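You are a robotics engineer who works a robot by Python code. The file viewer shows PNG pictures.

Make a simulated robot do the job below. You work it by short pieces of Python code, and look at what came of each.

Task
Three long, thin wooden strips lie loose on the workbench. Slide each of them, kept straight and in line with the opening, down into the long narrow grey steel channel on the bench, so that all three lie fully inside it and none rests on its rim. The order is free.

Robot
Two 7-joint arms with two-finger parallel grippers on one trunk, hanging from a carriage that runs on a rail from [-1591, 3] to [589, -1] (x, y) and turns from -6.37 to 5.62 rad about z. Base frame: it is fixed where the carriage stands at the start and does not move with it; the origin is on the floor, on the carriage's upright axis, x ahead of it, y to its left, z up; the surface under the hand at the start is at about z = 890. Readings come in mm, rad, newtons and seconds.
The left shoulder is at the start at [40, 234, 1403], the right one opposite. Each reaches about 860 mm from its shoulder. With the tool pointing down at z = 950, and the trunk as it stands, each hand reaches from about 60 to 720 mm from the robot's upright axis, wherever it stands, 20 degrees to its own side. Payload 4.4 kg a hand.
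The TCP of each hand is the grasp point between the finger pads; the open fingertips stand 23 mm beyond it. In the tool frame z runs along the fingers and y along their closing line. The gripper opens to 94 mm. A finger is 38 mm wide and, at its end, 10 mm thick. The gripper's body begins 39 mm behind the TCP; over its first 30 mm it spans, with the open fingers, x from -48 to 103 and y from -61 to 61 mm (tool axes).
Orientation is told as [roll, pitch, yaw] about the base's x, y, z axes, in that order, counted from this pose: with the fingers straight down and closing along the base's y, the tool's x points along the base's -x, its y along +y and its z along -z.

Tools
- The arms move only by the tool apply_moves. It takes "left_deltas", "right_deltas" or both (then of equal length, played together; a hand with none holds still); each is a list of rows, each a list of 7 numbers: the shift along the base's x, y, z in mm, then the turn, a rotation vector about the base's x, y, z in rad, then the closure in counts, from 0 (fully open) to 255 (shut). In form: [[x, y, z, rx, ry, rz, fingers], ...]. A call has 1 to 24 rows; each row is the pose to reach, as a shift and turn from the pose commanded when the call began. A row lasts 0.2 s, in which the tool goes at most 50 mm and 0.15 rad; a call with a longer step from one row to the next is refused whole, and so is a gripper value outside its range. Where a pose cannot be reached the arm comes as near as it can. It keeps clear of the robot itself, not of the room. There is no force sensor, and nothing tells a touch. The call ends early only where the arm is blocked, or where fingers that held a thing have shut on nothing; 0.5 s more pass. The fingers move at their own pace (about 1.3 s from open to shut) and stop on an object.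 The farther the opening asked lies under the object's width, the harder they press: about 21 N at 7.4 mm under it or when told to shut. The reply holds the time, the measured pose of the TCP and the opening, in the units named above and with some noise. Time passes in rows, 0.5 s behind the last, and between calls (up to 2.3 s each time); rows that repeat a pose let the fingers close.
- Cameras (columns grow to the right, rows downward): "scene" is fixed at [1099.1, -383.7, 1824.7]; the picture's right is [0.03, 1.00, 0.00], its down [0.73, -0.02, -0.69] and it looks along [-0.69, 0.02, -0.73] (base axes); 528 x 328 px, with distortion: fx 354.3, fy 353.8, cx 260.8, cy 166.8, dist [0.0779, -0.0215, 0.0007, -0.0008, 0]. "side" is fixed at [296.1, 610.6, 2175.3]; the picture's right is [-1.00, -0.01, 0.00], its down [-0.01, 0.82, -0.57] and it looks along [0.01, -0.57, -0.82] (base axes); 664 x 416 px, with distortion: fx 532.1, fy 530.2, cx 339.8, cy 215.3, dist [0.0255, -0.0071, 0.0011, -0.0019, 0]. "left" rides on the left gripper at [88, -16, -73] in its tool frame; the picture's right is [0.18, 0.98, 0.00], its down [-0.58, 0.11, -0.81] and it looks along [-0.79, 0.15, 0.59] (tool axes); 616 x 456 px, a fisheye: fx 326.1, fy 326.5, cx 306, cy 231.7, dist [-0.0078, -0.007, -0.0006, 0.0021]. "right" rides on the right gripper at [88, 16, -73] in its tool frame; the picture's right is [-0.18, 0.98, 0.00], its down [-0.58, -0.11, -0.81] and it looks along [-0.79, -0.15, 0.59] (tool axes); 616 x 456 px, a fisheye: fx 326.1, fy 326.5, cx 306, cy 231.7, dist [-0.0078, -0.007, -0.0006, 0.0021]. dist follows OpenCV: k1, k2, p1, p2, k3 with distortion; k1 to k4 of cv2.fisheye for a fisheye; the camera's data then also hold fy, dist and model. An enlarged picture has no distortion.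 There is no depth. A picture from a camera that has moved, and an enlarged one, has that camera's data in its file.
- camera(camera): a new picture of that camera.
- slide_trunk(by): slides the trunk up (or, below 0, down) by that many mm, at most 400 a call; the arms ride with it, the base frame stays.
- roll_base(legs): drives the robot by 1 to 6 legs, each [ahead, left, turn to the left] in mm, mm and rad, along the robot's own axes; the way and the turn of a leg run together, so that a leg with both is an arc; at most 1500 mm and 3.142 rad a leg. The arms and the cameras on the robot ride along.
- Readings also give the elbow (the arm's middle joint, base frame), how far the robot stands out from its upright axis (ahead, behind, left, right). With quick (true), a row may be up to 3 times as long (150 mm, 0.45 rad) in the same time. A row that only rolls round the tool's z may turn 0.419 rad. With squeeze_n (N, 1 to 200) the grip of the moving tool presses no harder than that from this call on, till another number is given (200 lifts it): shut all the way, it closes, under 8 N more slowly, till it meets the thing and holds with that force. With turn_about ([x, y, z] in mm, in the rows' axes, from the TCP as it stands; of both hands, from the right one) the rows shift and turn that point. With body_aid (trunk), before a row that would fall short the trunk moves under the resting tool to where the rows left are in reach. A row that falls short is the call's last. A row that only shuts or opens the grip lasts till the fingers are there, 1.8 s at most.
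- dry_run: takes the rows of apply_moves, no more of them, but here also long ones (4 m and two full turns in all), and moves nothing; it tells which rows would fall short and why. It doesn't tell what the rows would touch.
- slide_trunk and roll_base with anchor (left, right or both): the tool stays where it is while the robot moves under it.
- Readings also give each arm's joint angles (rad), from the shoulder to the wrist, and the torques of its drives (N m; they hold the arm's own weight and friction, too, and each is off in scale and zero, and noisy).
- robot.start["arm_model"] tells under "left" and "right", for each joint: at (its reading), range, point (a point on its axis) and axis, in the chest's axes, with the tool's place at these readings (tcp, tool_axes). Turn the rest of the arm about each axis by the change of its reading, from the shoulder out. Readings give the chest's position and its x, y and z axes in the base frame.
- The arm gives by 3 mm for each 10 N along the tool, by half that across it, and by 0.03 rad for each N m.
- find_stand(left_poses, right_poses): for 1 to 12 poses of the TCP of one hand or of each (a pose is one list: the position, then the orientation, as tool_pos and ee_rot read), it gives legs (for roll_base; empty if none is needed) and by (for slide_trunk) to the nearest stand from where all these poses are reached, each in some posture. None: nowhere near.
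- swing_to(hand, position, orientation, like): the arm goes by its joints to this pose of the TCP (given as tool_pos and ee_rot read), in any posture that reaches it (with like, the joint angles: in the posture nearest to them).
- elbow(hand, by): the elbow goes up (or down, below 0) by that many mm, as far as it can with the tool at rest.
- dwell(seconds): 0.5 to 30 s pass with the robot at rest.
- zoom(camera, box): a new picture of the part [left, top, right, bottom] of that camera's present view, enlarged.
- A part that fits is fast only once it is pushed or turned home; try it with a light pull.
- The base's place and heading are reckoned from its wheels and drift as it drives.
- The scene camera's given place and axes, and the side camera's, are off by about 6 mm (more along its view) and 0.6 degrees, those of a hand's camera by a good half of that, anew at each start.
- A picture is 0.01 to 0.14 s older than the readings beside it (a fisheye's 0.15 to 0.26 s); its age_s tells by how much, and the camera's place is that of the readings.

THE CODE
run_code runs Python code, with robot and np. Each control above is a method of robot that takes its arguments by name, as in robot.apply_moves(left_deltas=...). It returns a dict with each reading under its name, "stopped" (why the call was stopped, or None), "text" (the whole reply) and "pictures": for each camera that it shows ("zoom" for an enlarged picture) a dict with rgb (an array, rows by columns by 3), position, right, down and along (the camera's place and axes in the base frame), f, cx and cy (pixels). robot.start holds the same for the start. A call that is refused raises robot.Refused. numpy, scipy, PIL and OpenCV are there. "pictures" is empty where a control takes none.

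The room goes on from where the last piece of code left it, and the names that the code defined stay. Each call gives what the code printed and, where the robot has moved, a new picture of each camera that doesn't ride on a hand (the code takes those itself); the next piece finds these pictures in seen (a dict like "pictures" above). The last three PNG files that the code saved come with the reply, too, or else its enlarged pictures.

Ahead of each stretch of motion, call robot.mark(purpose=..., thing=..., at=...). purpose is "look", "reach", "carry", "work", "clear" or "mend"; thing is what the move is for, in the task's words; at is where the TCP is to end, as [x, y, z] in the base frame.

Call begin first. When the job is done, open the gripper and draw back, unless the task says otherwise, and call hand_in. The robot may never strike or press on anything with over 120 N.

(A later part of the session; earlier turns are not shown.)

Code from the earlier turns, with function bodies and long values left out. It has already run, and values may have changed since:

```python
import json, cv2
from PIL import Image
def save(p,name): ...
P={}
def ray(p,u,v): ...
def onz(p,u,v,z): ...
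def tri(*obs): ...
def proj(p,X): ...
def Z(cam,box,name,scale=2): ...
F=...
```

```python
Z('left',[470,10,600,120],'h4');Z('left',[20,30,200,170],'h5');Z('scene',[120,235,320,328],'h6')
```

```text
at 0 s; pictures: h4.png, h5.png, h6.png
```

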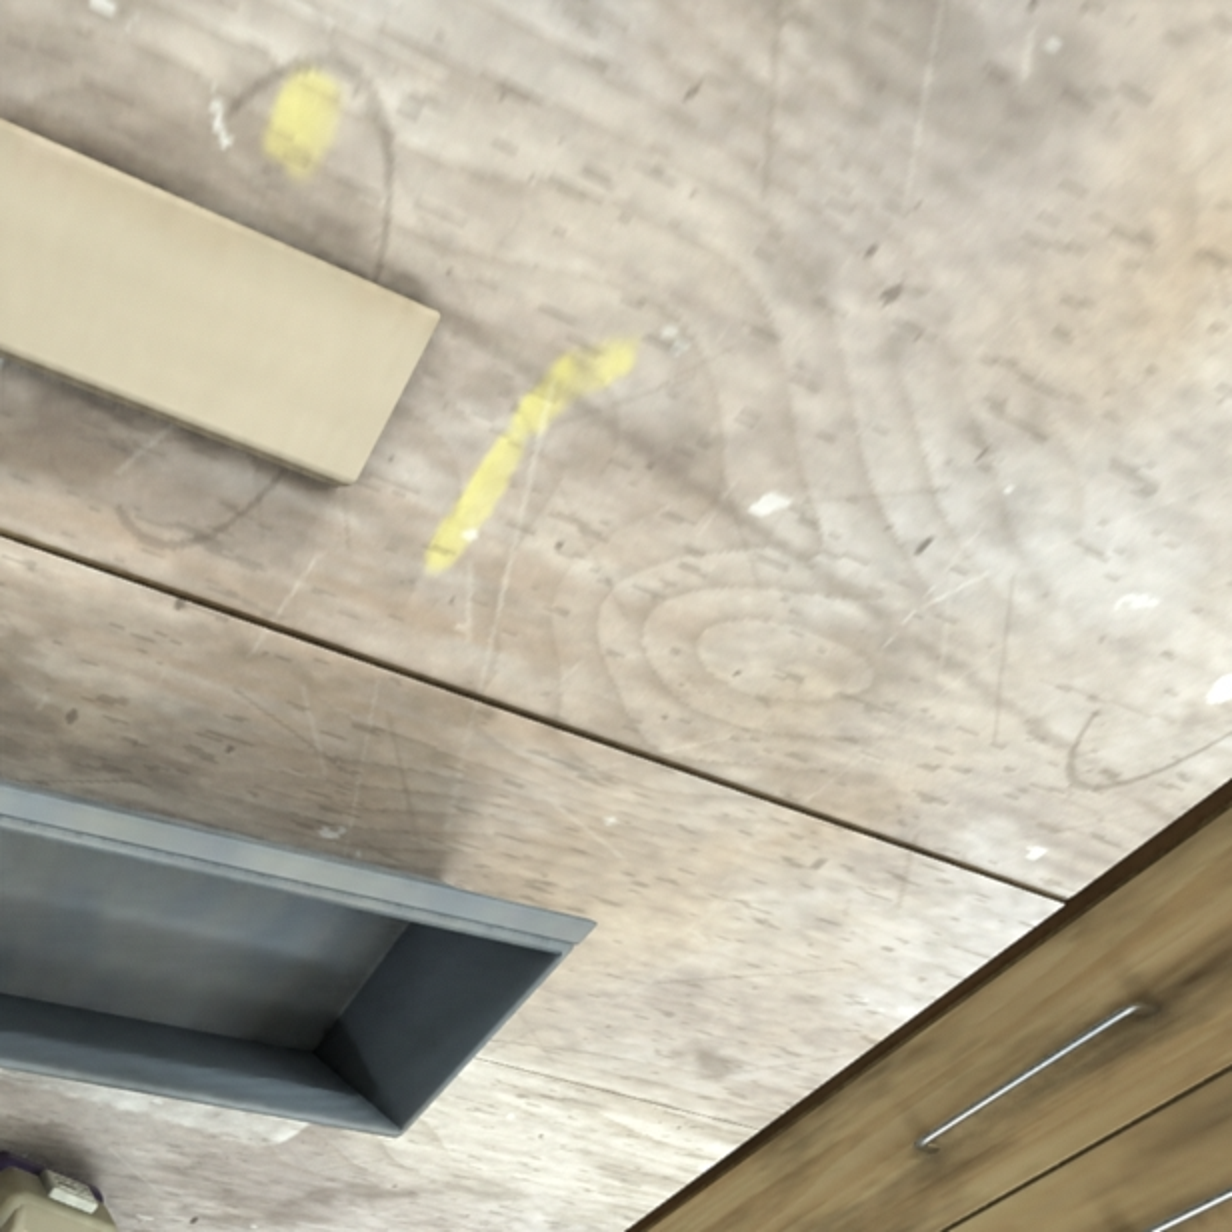

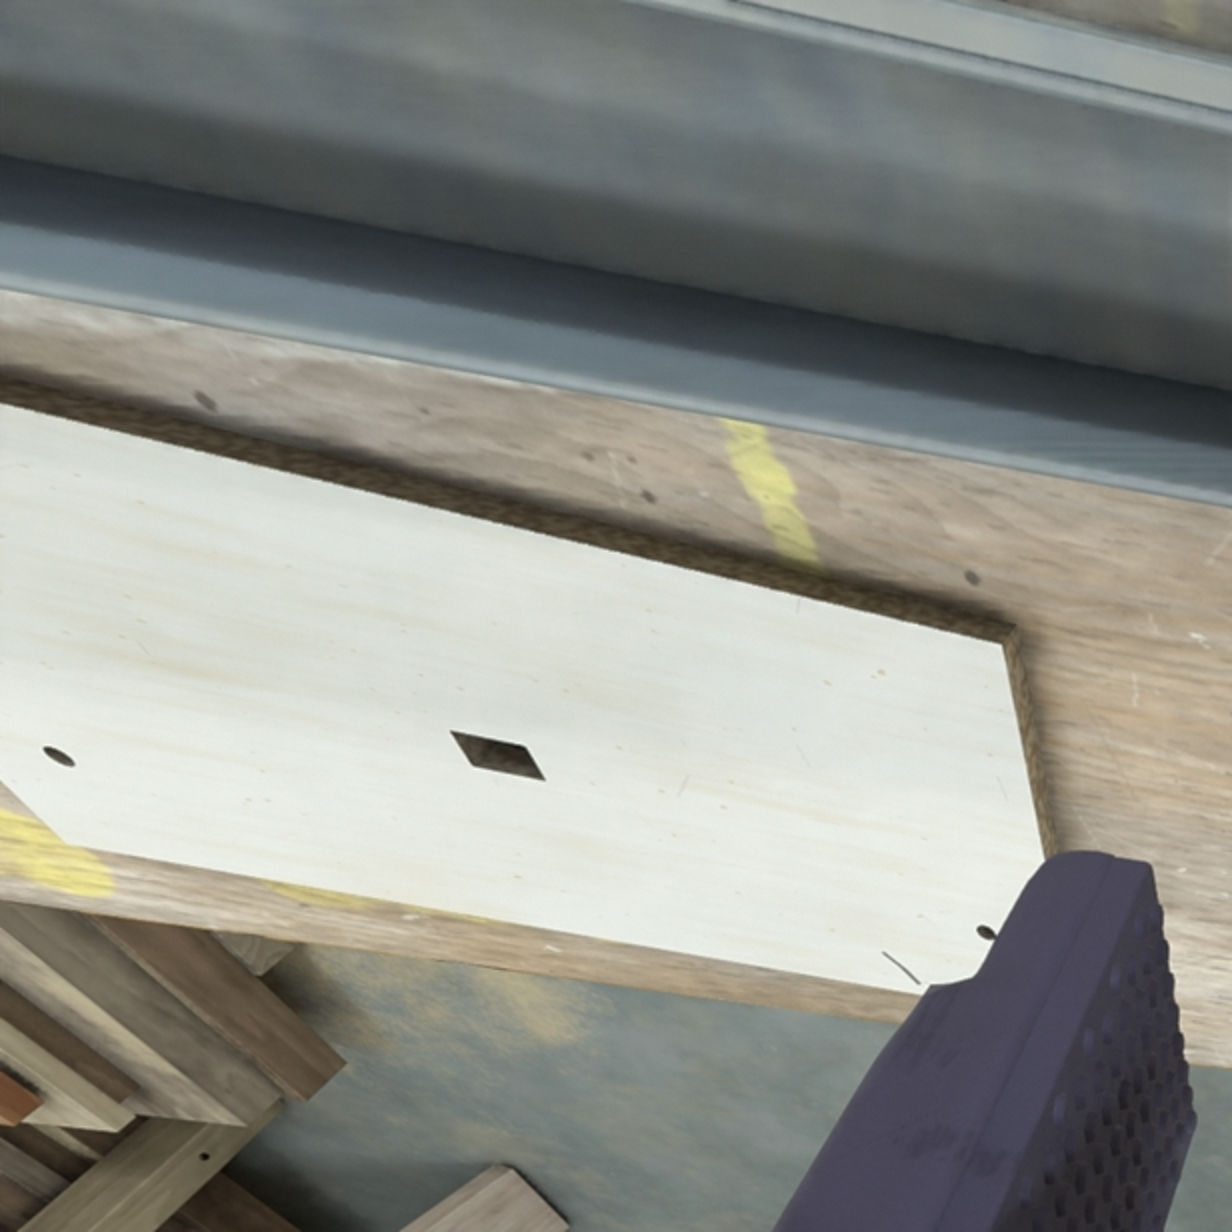

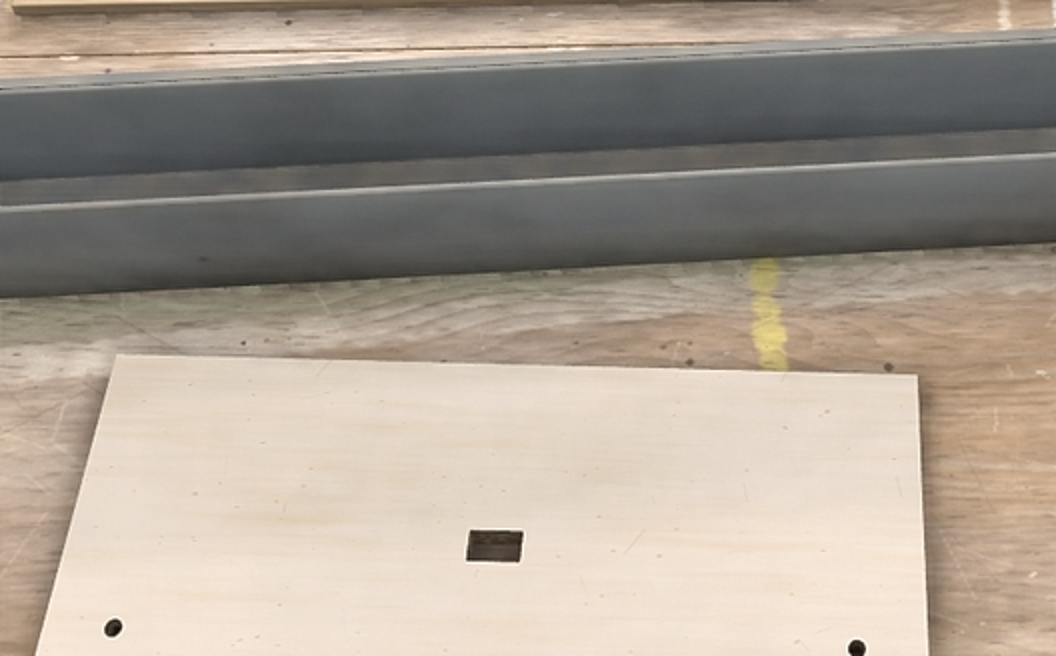

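```python
Z('side',[150,95,290,215],'h7');Z('side',[280,160,400,260],'h8');Z('scene',[220,160,340,235],'h9')
```

```text
at 0 s; pictures: h7.png, h8.png, h9.png
```

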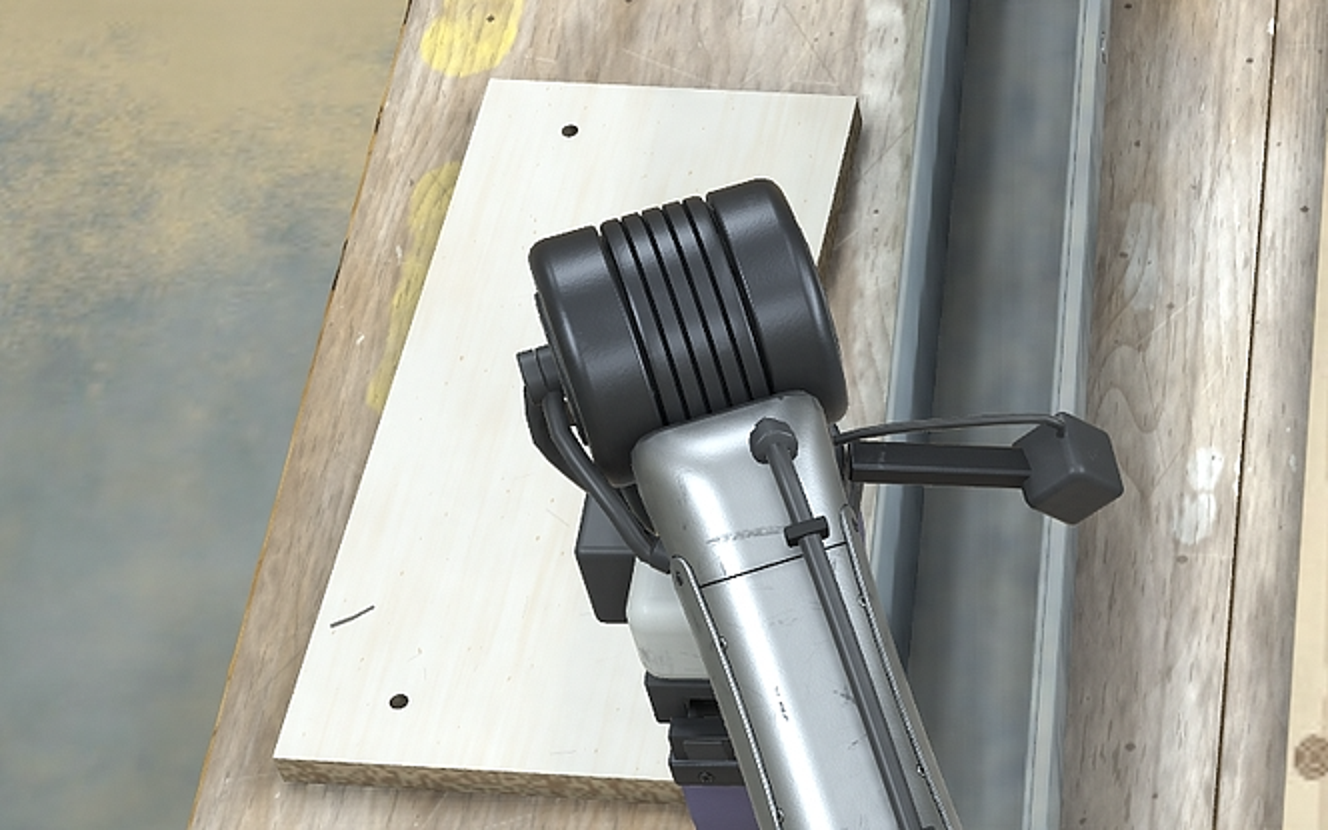

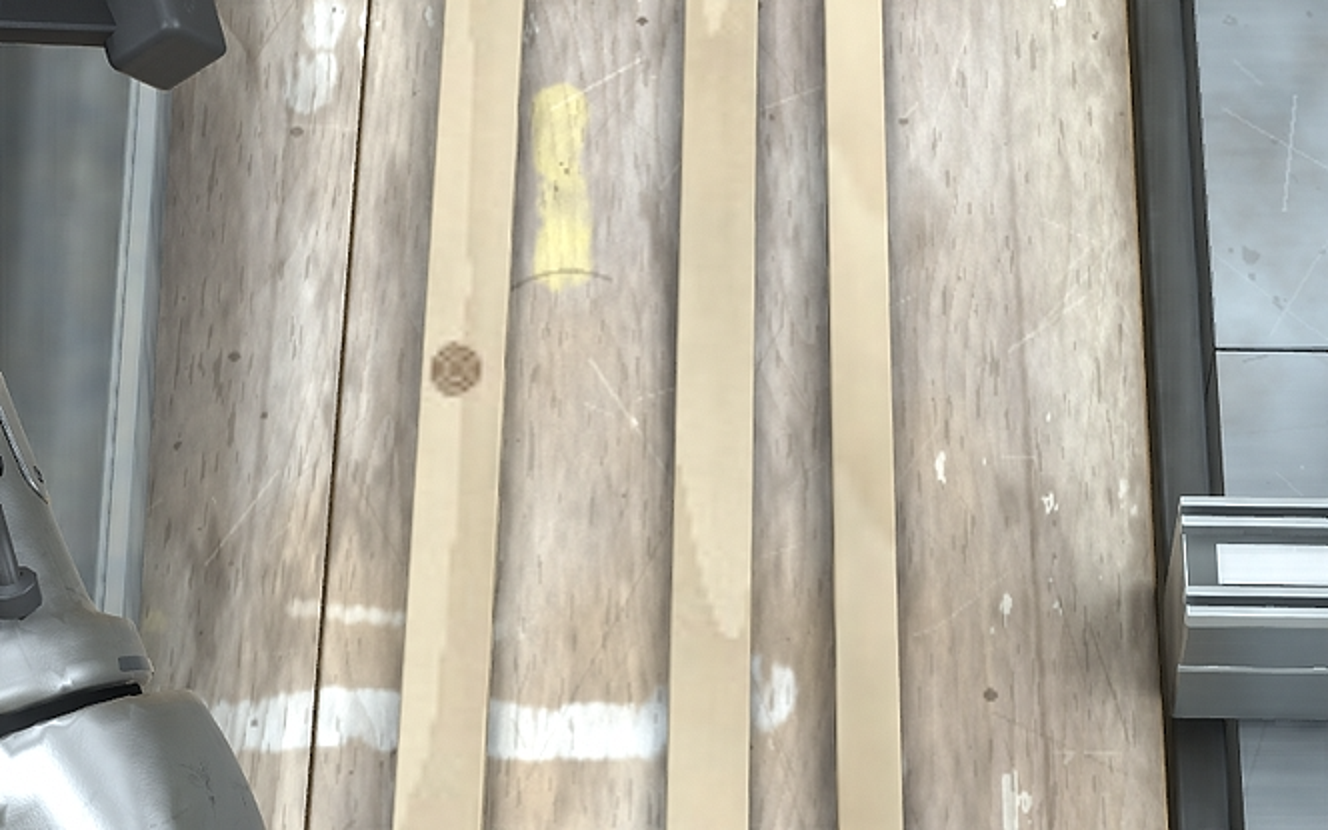

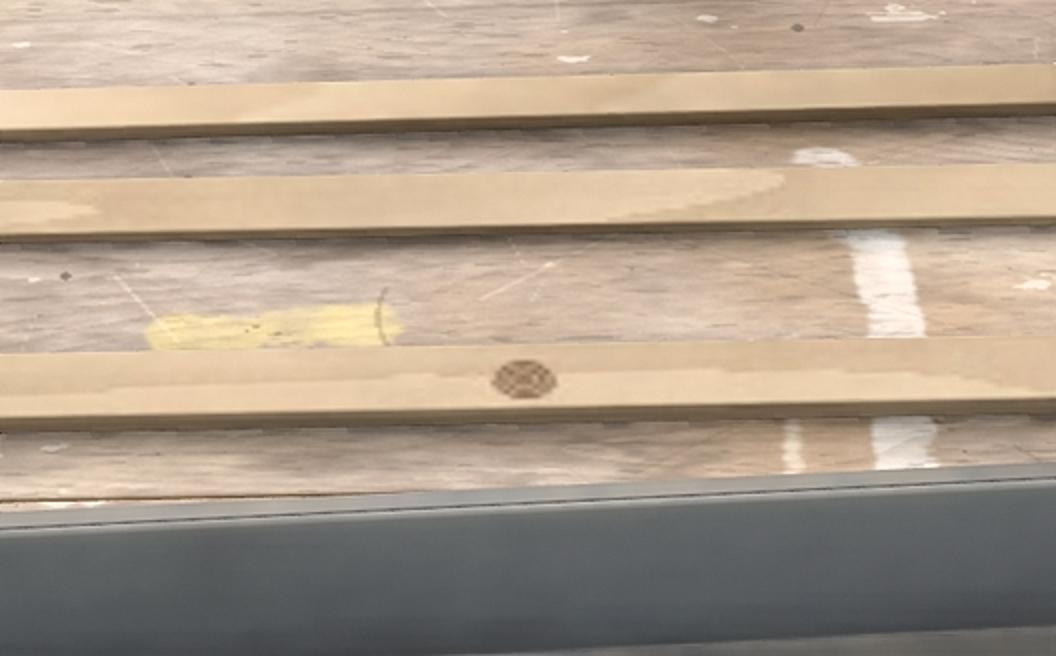

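```python
from scipy.optimize import least_squares
from scipy.spatial.transform import Rotation as Rot
CAM={}
for k in ['s1','s2','a1','a2','b1','g1','g2','h6','h9']: CAM[k]=('scene',np.eye(3))
for k in ['d1','d2','a3','b2','b3','g3','h7','h8']: CAM[k]=('side',np.eye(3))
for k in ['r0','h1','h2','h3']: CAM[k]=('right',np.eye(3))
for k in ['l0','h4','h5']: CAM[k]=('left',np.eye(3))
F['ch_far_outer_-y']+= [('h1',766,1070)]
F['ch_lip_-y']+=[('h1',629,975)]
F['ch_lip_+y']+=[('h3',1197,840),('h4',597,922)]
F['A_-y_far']+=[('h1',711,647)]
F['A_-y_near']=[('a2',634,496),('h1',656,579)]
F['B_-y_far']+=[('h1',399,435)]
F['B_-y_near']+=[('h1',316,350)]
F['A_+y_far']+=[('h3',879,677),('h4',353,482)]
F['A_+y_near']+=[('h3',938,594),('h4',440,315)]
F['bench_corner']+=[('h1',668,715)]
F['knot']=[('h3',78,822),('h8',456,369),('h9',524,379)]
F['hole1']=[('h2',168,782),('h5',59,756),('h6',113,628),('h7',570,130)]
F['hole2']=[('h2',1003,714),('h5',986,932),('h6',857,648),('h7',399,701)]
F['sq']=[('h2',557,681),('h5',497,755),('h6',495,546)]
F['bc1']=[('h2',1118,447),('h5',1002,644),('h6',918,376)]
F['bc2']=[('h6',117,354),('h7',856,97)]
F['bc3']=[('h2',1079,778),('h7',273,757)]
F['bc4']=[('h2',134,852),('h7',491,79)]
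F['sp1']=[('h3',471,30),('h8',990,694),('h9',797,28)]
F['sp2']=[('h8',642,20),('h9',66,275)]
F['sp3']=[('h5',971,577),('h6',888,367)]
F['sp4']=[('h4',769,504),('b1',587,261),('b2',1305,762)]
F['sp5']=[('h3',164,232),('h8',940,466),('h9',573,59)]
F['sp6']=[('h1',655,620),('a2',535,572)]
F['sp7']=[('h1',682,497),('a2',780,454)]
F['ch_far_outer_+y']=[('h4',401,1137),('b2',204,522),('h3',1008,994)]
F['ch_inner_near_+y']=[('h4',558,954),('b2',637,501)]
F['ch_inner_far_+y']=[('h4',400,1128),('b2',226,506)]
F['ch_floor_far_+y']=[('h4',316,1051),('h3',884,927)]
F['ch_bot_near_+y']=[('h3',1001,801),('b2',720,676)]
LT=np.array([534.5,-82.3,1243.7]); RT=np.array([335.6,-375.1,1268.8])
KN=[('g1',718,568,LT+[18,48.3,-23]),('g1',262,576,LT+[18,-48.3,-23]),('g2',745,540,RT+[18,48.3,-23]),('g2',311,547,RT+[18,-48.3,-23]),('g3',620,615,RT+[0,56.5,-23])]
LEV={'bench':['bench_corner','sp1','sp2','sp3','sp4','sp5','sp6','sp7'],'board':['hole1','hole2','sq','bc1','bc2','bc3','bc4'],
'A':['A_-y_far','A_-y_near','A_+y_far','A_+y_near','knot'],'B':[k for k in F if k.startswith('B_')],'C':[k for k in F if k.startswith('C_')],
'rim':['ch_far_outer_-y','ch_lip_-y','ch_lip_+y','ch_far_outer_+y','ch_inner_near_-y','ch_inner_near_+y','ch_inner_far_-y','ch_inner_far_+y']}
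cams=['scene','side','left','right']
COR={c:np.zeros(6) for c in cams}
def cor(k,C=None):
    C=C or COR; c,Rt=CAM[k]; p=dict(P[k]); d=C[c]
    R=Rot.from_rotvec(Rt@d[3:]).as_matrix()
    p['position']=np.array(p['position'])+Rt@d[:3]
    for a in ['right','down','along']: p[a]=R@np.array(p[a])
    return p
def BA(verbose=True):
    global COR,X
    names=list(F); X0=np.array([tri(*[(cor(a),u,w) for a,u,w in F[n]])[0] for n in names])
    def res(x,show=False):
        C={c:x[6*i:6*i+6]*[1,1,1,.001,.001,.001] for i,c in enumerate(cams)}; Xs=dict(zip(names,x[24:].reshape(-1,3)))
        pc={k:cor(k,C) for k in CAM}; r=[]
        for n in names:
            for a,u,w in F[n]:
                e=(proj(pc[a],Xs[n])[0]-[u,w])/pc[a]['f']*((Xs[n]-pc[a]['position'])@pc[a]['along']); r+=list(e/0.5)
                if show and np.abs(e).max()>.8: print('  res',n,a,e.round(1))
        for a,u,w,Y in KN:
            e=(proj(pc[a],Y)[0]-[u,w])/pc[a]['f']*((Y-pc[a]['position'])@pc[a]['along']); r+=list(e/1.0)
            if show: print('  kn',a,e.round(1))
        for g in LEV.values():
            z=np.array([Xs[n][2] for n in g]); r+=list((z-z.mean())/0.4)
        for c in cams:
            s=1 if c in('scene','side') else .55
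            r+=list(C[c][:3]/(5*s))+list(C[c][3:]/(.007*s))
        return np.array(r)
    x0=np.r_[np.concatenate([COR[c]*[1,1,1,1000,1000,1000] for c in cams]),X0.ravel()]
    s=least_squares(res,x0,loss='soft_l1',f_scale=2)
    res(s.x,verbose)
    COR={c:s.x[6*i:6*i+6]*[1,1,1,.001,.001,.001] for i,c in enumerate(cams)}; X=dict(zip(names,s.x[24:].reshape(-1,3)))
    for c in cams: print(c,COR[c].round(4))
    for n in names: print(n,X[n].round(1))
    for g in LEV: print(g,np.mean([X[n][2] for n in LEV[g]]).round(1))
np.set_printoptions(suppress=True)
BA()
```

```text
res ch_lip_-y a3 [-0.4  0.9]
  res ch_floor_near_-y a1 [1.  1.8]
  res ch_floor_near_-y a3 [ 0.6 -4.6]
  res A_+y_far b1 [ 1.1 -0.3]
  res A_+y_far h3 [-0.8  0.1]
  res A_+y_near b3 [-1.1 -0.3]
  res A_+y_near h3 [ 1.1 -0.3]
  kn g1 [ 0.2 -0. ]
  kn g1 [-0.6  0.1]
  kn g2 [0.3 0.2]
  kn g2 [-0.4  0.1]
  kn g3 [-0.5  0.3]
scene [ -6.4037  -1.372  -10.3315   0.0047   0.0021  -0.003 ]
side [-1.7752  4.595   2.5938  0.0022 -0.0044  0.0046]
left [ 5.5415 -1.8313 -3.4531 -0.0018 -0.0025 -0.0001]
right [ 4.5981 -1.4348 -0.3205 -0.0019 -0.0003  0.    ]
ch_far_outer_-y [ 591.5 -915.4  977.9]
ch_lip_-y [ 511.8 -918.9  978. ]
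ch_inner_near_-y [ 522.2 -914.   977.6]
ch_inner_far_-y [ 587.8 -912.6  977.6]
ch_floor_near_-y [ 531.7 -905.8  908.7]
ch_lip_+y [475.1 239.1 977.7]
A_-y_far [ 399.7 -795.6  901.5]
B_-y_far [ 308.3 -845.2  897.3]
B_-y_near [ 281.5 -845.1  897.3]
C_-y_far [ 261.2 -967.6  900. ]
C_-y_near [ 240.  -968.1  899.9]
A_+y_far [402.6 102.9 901.3]
A_+y_near [374.1 102.9 901.1]
B_+y_far [312.1 152.9 897.2]
B_+y_near [284.8 153.6 897.3]
C_+y_far [251.2 179.9 899.9]
bench_corner [ 429.  -859.5  890.9]
A_-y_near [ 371.  -794.7  901.3]
knot [ 389.1 -299.3  901.5]
hole1 [ 765.6 -661.7  909.2]
hole2 [ 784.6 -318.3  909.1]
sq [ 732.8 -487.7  909.2]
bc1 [ 652.5 -277.9  908.9]
bc2 [ 629.6 -686.1  909.1]
bc3 [ 832.7 -287.9  909. ]
bc4 [ 809.9 -697.1  909.1]
sp1 [ 201.3 -172.8  891.2]
sp2 [ 326.3 -470.9  891.3]
sp3 [ 638.8 -290.8  891.1]
sp4 [379.  251.7 891.2]
sp5 [ 216.8 -267.2  891.2]
sp6 [ 388.3 -820.9  891.2]
sp7 [ 348.5 -762.5  891.1]
ch_far_outer_+y [554.8 241.  978.1]
ch_inner_near_+y [485.4 235.6 977.8]
ch_inner_far_+y [552.  237.6 977.8]
ch_floor_far_+y [551.1 240.1 894.4]
ch_bot_near_+y [481.6 238.5 891.8]
bench 891.2
board 909.1
A 901.3
B 897.3
C 899.9
rim 977.8
at 0 s; pictures: none, as the robot has not moved
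```

```python
del F['ch_floor_near_-y']
from PIL import ImageDraw
def ortho(k,z,xr,yr,s=8,grid=10):
    # top view of plane z: columns = y, rows = x
    p=cor(k); ys=np.arange(yr[0],yr[1],1/s); xs=np.arange(xr[0],xr[1],1/s)
    YY,XX=np.meshgrid(ys,xs); uv=proj(p,np.stack([XX.ravel(),YY.ravel(),np.full(XX.size,z)],1)).astype(np.float32)
    im=cv2.remap(p['rgb'],uv[:,0].reshape(XX.shape),uv[:,1].reshape(XX.shape),cv2.INTER_CUBIC)
    im=Image.fromarray(im); d=ImageDraw.Draw(im)
    for y in range(int(np.ceil(yr[0]/grid)*grid),int(yr[1]),grid):
        d.line([((y-yr[0])*s,0),((y-yr[0])*s,8)],fill='red'); d.text(((y-yr[0])*s+2,8),str(y),fill='red')
        for x in range(int(np.ceil(xr[0]/grid)*grid),int(xr[1]),grid): d.ellipse([(y-yr[0])*s-1,(x-xr[0])*s-1,(y-yr[0])*s+1,(x-xr[0])*s+1],fill='red')
    for x in range(int(np.ceil(xr[0]/grid)*grid),int(xr[1]),grid): d.text((0,(x-xr[0])*s),str(x),fill='blue')
    d.text((30,25),k+' z%.0f'%z,fill='green')
    return im
def sheet(ims,name,n=None):
    n=n or len(ims); w=max(i.width for i in ims)+4; h=max(i.height for i in ims)+4
    S=Image.new('RGB',(w*n,h*((len(ims)+n-1)//n)),'white')
    for j,i in enumerate(ims): S.paste(i,((j%n)*w,(j//n)*h))
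    S.save(name)
sheet([ortho(k,977.8,(505,600),(-935,-895)) for k in['a1','a3']]+[ortho(k,977.8,(470,565),(220,260)) for k in['b2','h4']],'o1.png')
sheet([ortho(k,899.9,(225,275),(-990,-950)) for k in['a2','a3']]+[ortho(k,899.9,(215,265),(160,200)) for k in['b3','b1']],'o2.png')
t=np.array(robot.start['right_tool_pos'])
for yaw in (np.pi/2,-np.pi/2):
    for tgt in ([245,-394,915],[537,-338,945]):
        r=robot.dry_run(right_deltas=[list(np.array(tgt)-t)+[0,0,yaw,128]]); print(yaw,tgt,r['text'])
```

```text
1.5707963267948966 [245, -394, 915] every row is in reach
1.5707963267948966 [537, -338, 945] every row is in reach
-1.5707963267948966 [245, -394, 915] every row is in reach
-1.5707963267948966 [537, -338, 945] every row is in reach
at 0 s; pictures: scene, side, o1.png, o2.png
```

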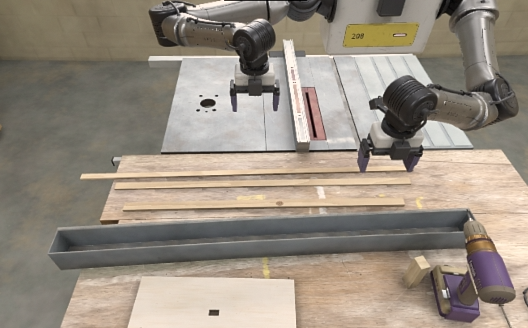

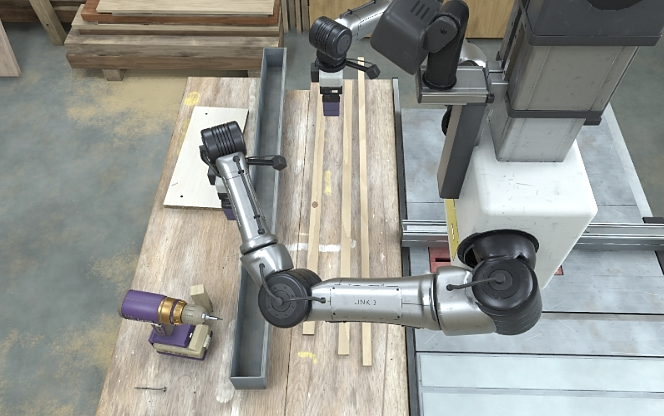

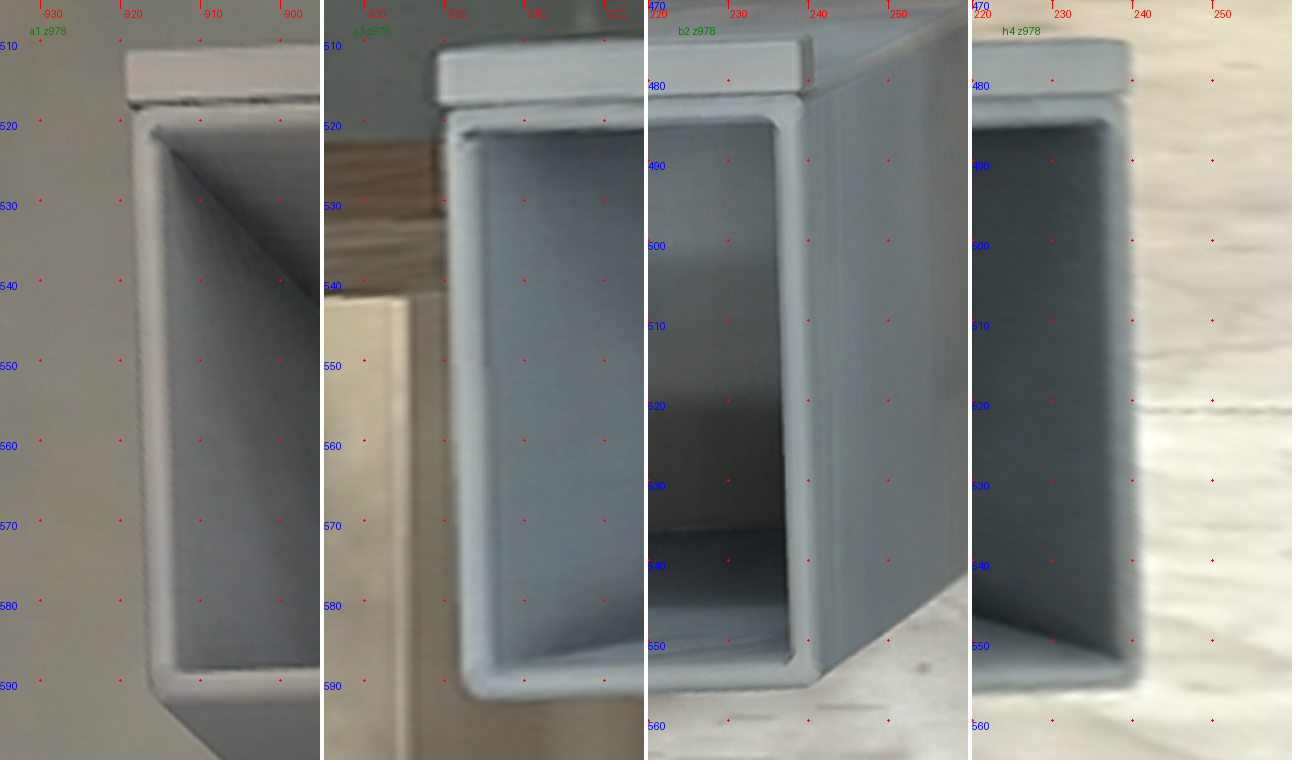

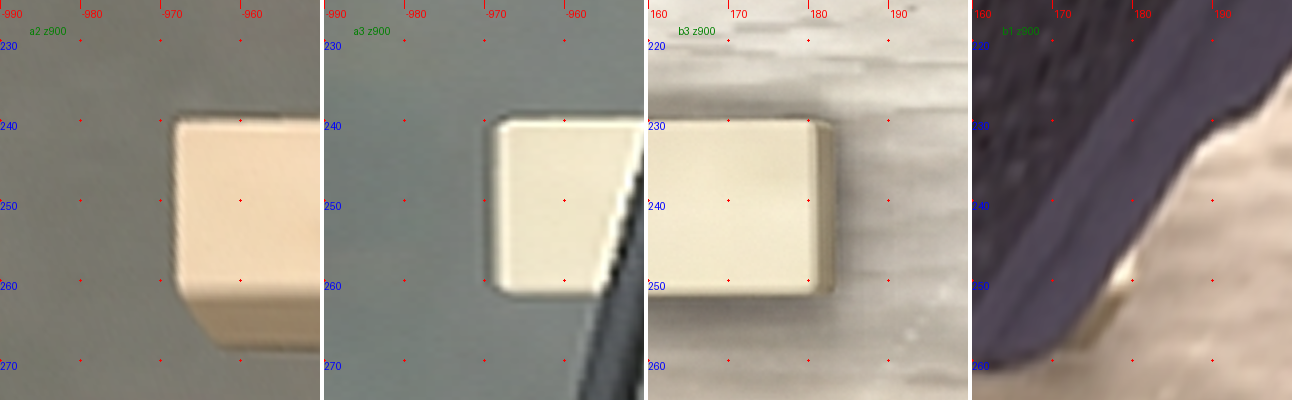

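```python
p=cor('g2')
for nm,u,v,xo in [('rail',400,328,26),('clamp',258,362,21),('box',528,357,48),('clampL',232,340,21),('clampR',819,335,21),('fingL',241,368,19),('fingR',812,360,19)]:
    o,d=ray(p,u,v); Y=o+d*(RT[0]+xo-o[0])/d[0]; print(nm,(Y-RT).round(1))
print(robot.camera(camera='right').keys())
cmd=np.array([335.6,-375.0,1268.7]); cR=Rot.identity(); cg=0.
def cnt(w): return float(np.clip(255*(1-w/94),0,255))
def mkrows(way,R=None,g=None,n=None,step=32,gspan=(0,1),rspan=(0,1),bez=False):
    R=cR if R is None else R; g=cg if g is None else g
    W=np.array([cmd]+[np.array(w,float) for w in way])
    if len(W)>2:
        for _ in range(4):
            Q=[W[0]]
            for i in range(len(W)-1):
                if i>0: Q.append(.75*W[i]+.25*W[i+1])
                if i<len(W)-2: Q.append(.25*W[i]+.75*W[i+1])
            W=np.array(Q+[W[-1]])
    s=np.r_[0,np.cumsum(np.linalg.norm(np.diff(W,axis=0),axis=1))]; rv=(R*cR.inv()).as_rotvec()
    if n is None: n=int(min(24,max(2,np.ceil(1.5*s[-1]/step),np.ceil(1.5*np.linalg.norm(rv)/.14/(rspan[1]-rspan[0])))))
    rows=[]
    for i in range(1,n+1):
        t=i/n; e=t*t*(3-2*t); q=np.array([np.interp(e*s[-1],s,W[:,j]) for j in range(3)])
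        fr=np.clip((e-rspan[0])/(rspan[1]-rspan[0]),0,1); fg=np.clip((e-gspan[0])/(gspan[1]-gspan[0]),0,1)
        rows.append([float(a) for a in list(q-cmd)+list(rv*fr)+[cg+(g-cg)*fg]])
    return rows,W[-1],R,g
def go(way,R=None,g=None,kw={},**k):
    global cmd,cR,cg,last
    rows,e,R,g=mkrows(way,R,g,**k)
    last=robot.apply_moves(right_deltas=rows,**kw); cmd,cR,cg=e,R,g; rep()
def grip(g,kw={}):
    global cg,last
    last=robot.apply_moves(right_deltas=[[0,0,0,0,0,0,g]],**kw); cg=g; rep()
def rep():
    print('stop',last['stopped'],'t',last['time_s'],'cmd',cmd.round(1),cR.as_euler('xyz').round(4),'| is',last['right_tool_pos'],last['right_ee_rot'],last['right_opening'],'| left',last['left_tool_pos'],'chest',last['chest position'])
def yawR(a): return Rot.from_rotvec([0,0,np.pi/2+a])
def ZZ(cam,box,name,scale=2,sv=False):
    import os
    Z(cam,box,name,scale); CAM[name]=(cam,cR.as_matrix() if cam=='right' else np.eye(3))
    if not sv: os.remove(name+'.png')
def shot(cam,name):
    P[name]=robot.camera(camera=cam)['pictures'][cam]; CAM[name]=(cam,cR.as_matrix() if cam=='right' else np.eye(3)); save(P[name],name+'.png')
robot.mark(purpose='reach',thing='first wooden strip',at=[386.9,-346.1,915.7])
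go([[386.9,-346.1,1060],[386.9,-346.1,960]],yawR(-.0033),cnt(46),gspan=(.1,.8))
print(last['text'])
shot('right','r1')
```

```text
rail [ 26.  -26.4  39.8]
clamp [ 21.  -56.7  28.3]
box [48.  -0.1 47.6]
clampL [ 21.  -61.9  34. ]
clampR [21.  61.8 33.2]
fingL [ 19.  -60.5  25.5]
fingR [19.  60.7 25.5]
dict_keys(['stopped', 'text', 'taken', 'pictures'])
stop None t 3.9 cmd [ 386.9 -346.1  960. ] [0.     0.     1.5675] | is [388.9, -346.0, 958.3] [0.002, -0.001, 1.569] 46.9 | left [534.4, -82.8, 1243.7] chest [0.4, 0.2, 1402.3]
time_s: 3.9
left_tool_pos: [534.4, -82.8, 1243.7]
left_ee_rot: [0.001, 0.0, 0.0]
left_opening: 94.0
left_joint angles: [1.197, -0.059, -1.002, 1.346, 1.023, -2.011, 1.171]
left_joint torques: [21.22, -2.39, 7.42, 3.84, 0.0, 0.04, -0.04]
left_elbow: [392.9, 186.1, 1282.9]
right_tool_pos: [388.9, -346.0, 958.3]
right_ee_rot: [0.002, -0.001, 1.569]
right_opening: 46.9
right_joint angles: [0.449, 1.044, -0.993, 1.894, 0.955, -1.318, -0.799]
right_joint torques: [11.19, 12.73, 6.28, 5.36, -0.08, -0.29, 0.04]
right_elbow: [147.1, -545.9, 1220.6]
right joints allow a turn about the tool's z of: [5.061, -2.269]
trunk travel left (down, up): [-540.0, 230.0]
robot x, y, heading: [-1.3, 1.1, -0.001]
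stands out: [585.0, 94.0, 299.0, 626.0]
chest position: [0.4, 0.2, 1402.3]
chest axes: [[1.0, 0.0, 0.0], [0.0, 1.0, 0.0], [0.0, 0.0, 1.0]]
at 4 s; pictures: scene, side, r1.png
```

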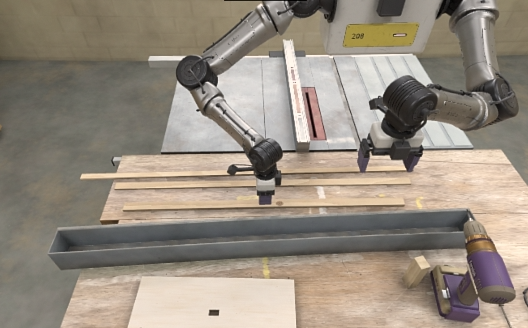

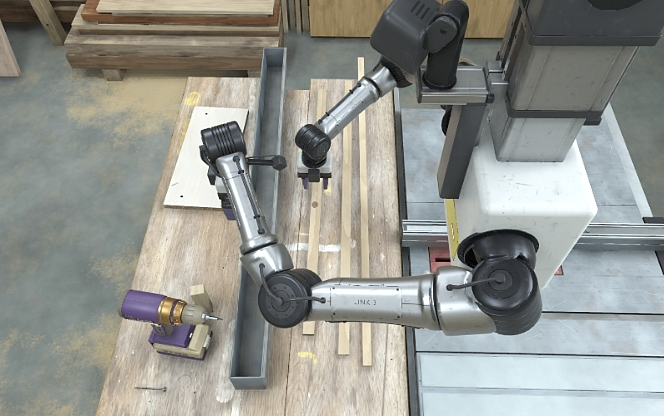

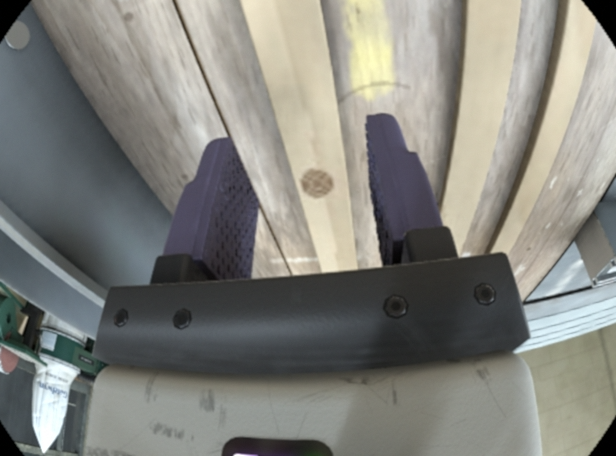

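```python
def around(cam,Xw,name,w=None,sv=False,scale=2):
    base=robot.start['pictures'][cam] if cam in('scene','side') else robot.camera(camera=cam)['pictures'][cam]
    u,v=proj(base,Xw)[0]; H,W=base['rgb'].shape[:2]; w=w or W/6; h=w*H/W if cam in('scene','side') else w
    l=float(np.clip(u-w/2,0,W-w)); t=float(np.clip(v-h/2,0,H-h))
    ZZ(cam,[round(l),round(t),round(l+w),round(t+h)],name,scale,sv)
def over(k,pts,name=None):
    im=Image.fromarray(P[k]['rgb']); d=ImageDraw.Draw(im)
    for u,v in proj(cor(k),pts): d.line([u-5,v,u+5,v],fill='red'); d.line([u,v-5,u,v+5],fill='red')
    im.save((name or k)+'.png')
def tips():
    t=np.array(last['right_tool_pos']);R=Rot.from_euler('xyz',last['right_ee_rot']);o=last['right_opening']/2
    return np.array([t+R.apply([a*19,b*(o+c),-23]) for a in(-1,1) for b in(-1,1) for c in (1.3,10)])
around('scene',cmd,'c1');around('side',cmd,'c2');ZZ('right',[160,60,460,280],'c3',scale=1)
pts=np.vstack([tips(),X['knot']])
for k in['c1','c2','c3']: over(k,pts)
print(P['c3']['position'],P['r1']['position'])
print(onz(cor('r1'),317,183,901.3),X['knot'])
```

```text
[ 370.8 -434.4 1031.7] [ 370.8 -434.4 1031.7]
[ 390.38649643 -299.0190456   901.3       ] [ 389.10413323 -299.25382754  901.52837794]
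at 4 s; pictures: c1.png, c2.png, c3.png
```

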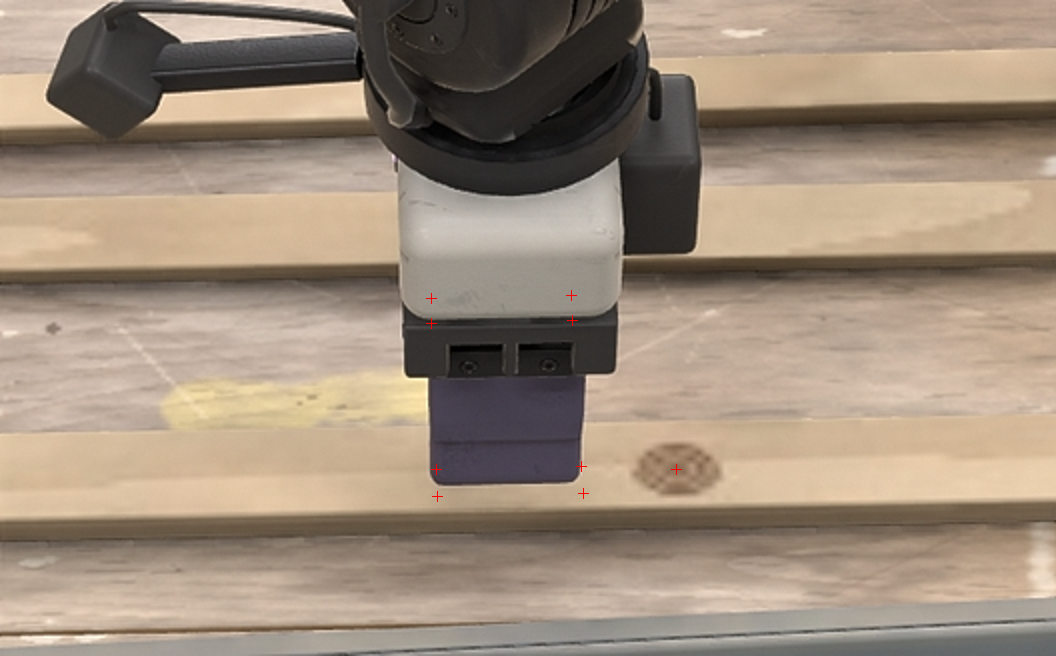

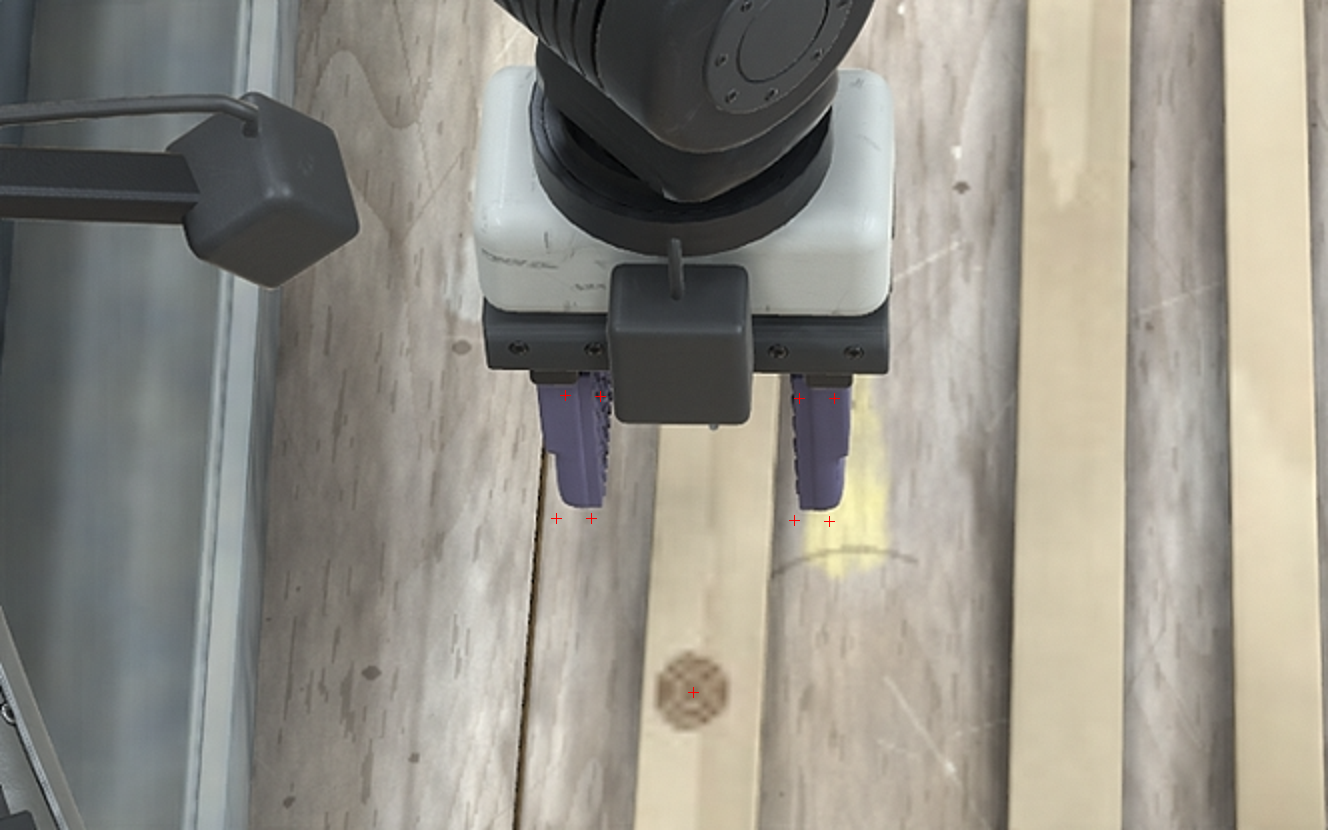

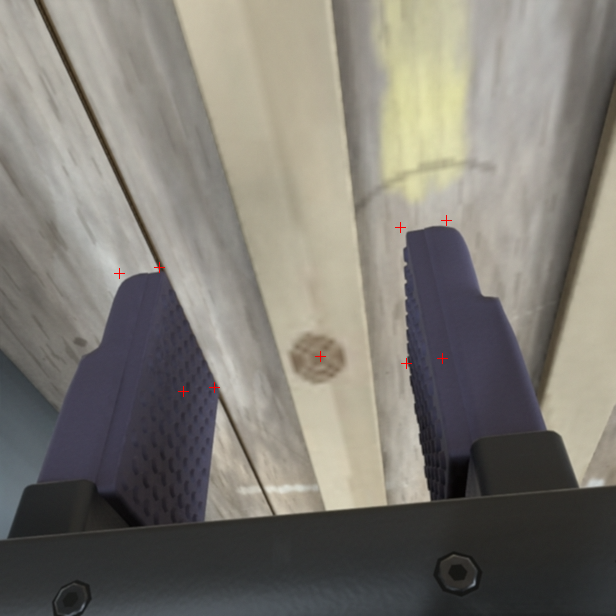

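```python
go([[386.9,-346.1,915.8]],n=4)
grip(255)
shot('right','r2'); around('side',cmd,'c2',sv=True)
```

```text
stop None t 5.2 cmd [ 386.9 -346.1  915.8] [0.     0.     1.5675] | is [387.2, -346.5, 915.9] [-0.001, -0.002, 1.565] 46.9 | left [534.4, -82.9, 1243.8] chest [0.4, 0.1, 1402.3]
stop None t 6.0 cmd [ 386.9 -346.1  915.8] [0.     0.     1.5675] | is [386.5, -346.7, 915.9] [-0.001, -0.002, 1.57] 29.4 | left [534.4, -82.8, 1243.7] chest [0.4, 0.2, 1402.3]
at 6 s; pictures: scene, side, r2.png, c2.png
```

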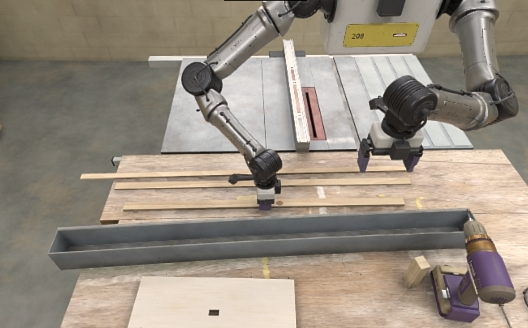

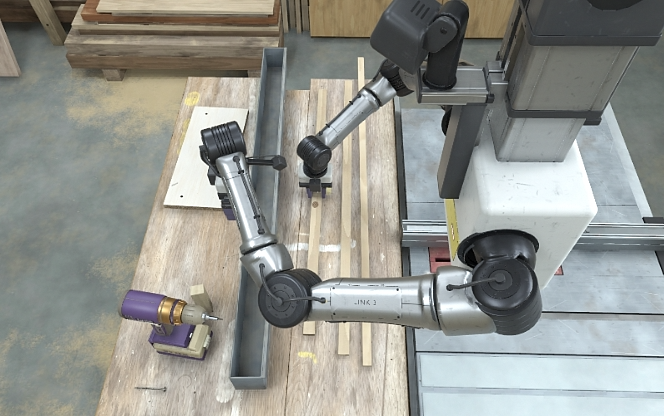

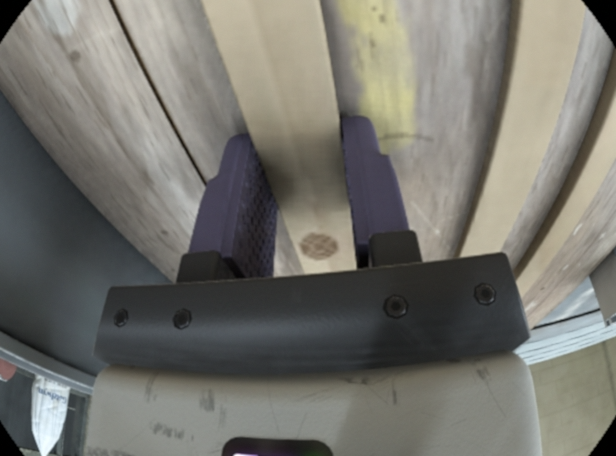

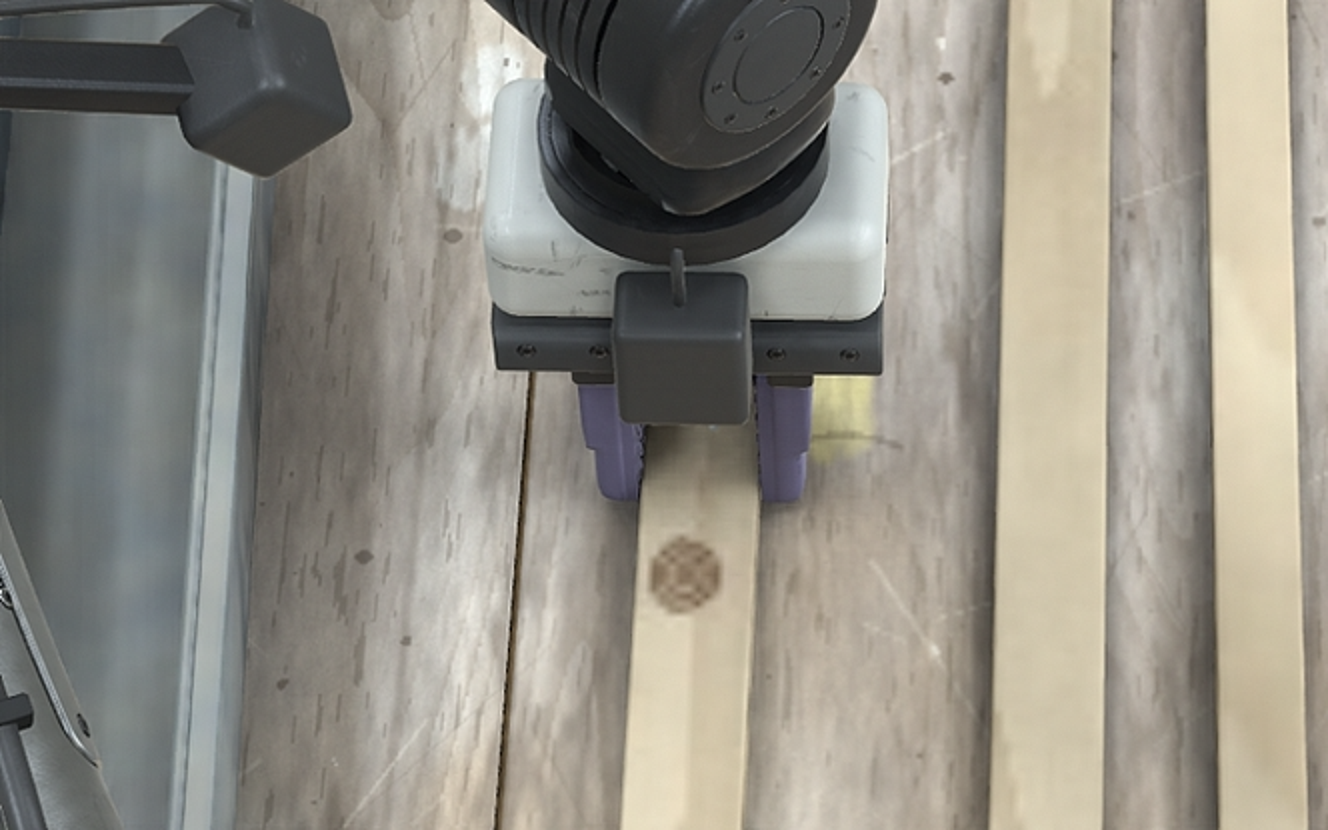

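```python
print('drill tip',tri((cor('b1'),704,319),(cor('d2'),67,181)))
CH=np.array([536.8,-338.7]); CY=0.0314
def chx(y): return CH[0]-(y-CH[1])*CY
robot.mark(purpose='carry',thing='first wooden strip',at=[537,-346,943])
go([[386.9,-346.1,1010],[410,-346.1,1035]],yawR(.005),n=8,rspan=(.4,1))
around('scene',[410,-795,1020],'e1');around('side',[410,-795,1020],'e2');around('scene',[410,103,1020],'e3');around('left',[410,103,1020],'e4',scale=1)
zt=cmd[2]-915.8+901.3
sheet([ortho(k,zt,(380,440),(-825,-765),s=5) for k in['e1','e2']]+[ortho(k,zt,(380,440),(70,130),s=5) for k in['e3','e4']],'o1.png')
```

```text
drill tip (array([ 562.2,  148.7, 1090. ]), [0.1, 0.1])
stop None t 7.9 cmd [ 410.  -346.1 1035. ] [0.     0.     1.5758] | is [411.3, -345.8, 1035.6] [-0.001, -0.003, 1.576] 29.4 | left [534.4, -82.7, 1243.7] chest [0.4, 0.2, 1402.3]
at 8 s; pictures: scene, side, o1.png
```

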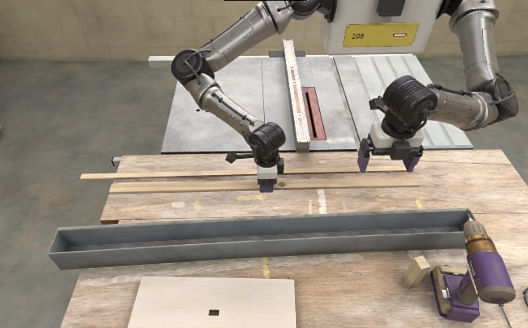

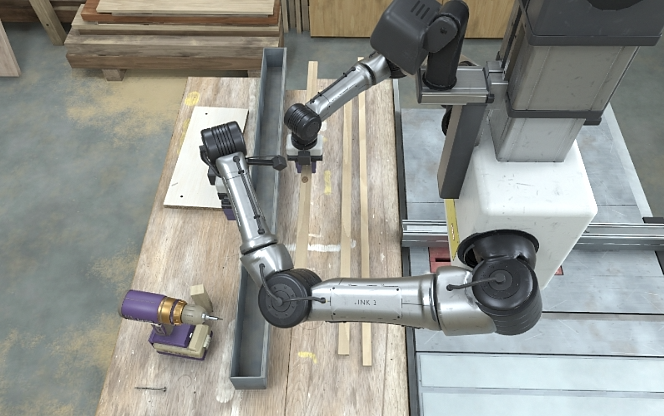

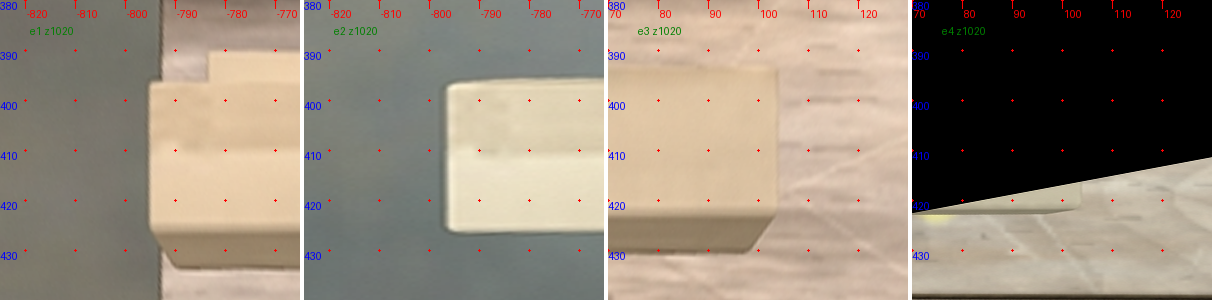

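```python
go([[chx(-346),-346,1040],[chx(-346),-346,992]],yawR(CY+.001),n=11,rspan=(0,.6))
shot('right','r3'); around('side',cmd,'c2',sv=True)
ZZ('right',[100,0,520,300],'c3',scale=1)
sheet([ortho('r3',977.8,(480,595),(-440,-330),s=5),ortho('c2',977.8,(480,595),(-380,-270),s=5)],'o1.png')
```

```text
stop None t 10.5 cmd [ 537. -346.  992.] [0.     0.     1.6032] | is [536.1, -347.2, 991.6] [0.004, 0.0, 1.604] 29.4 | left [534.3, -82.7, 1243.7] chest [0.3, 0.3, 1402.3]
at 11 s; pictures: scene, side, r3.png, c2.png, o1.png
```

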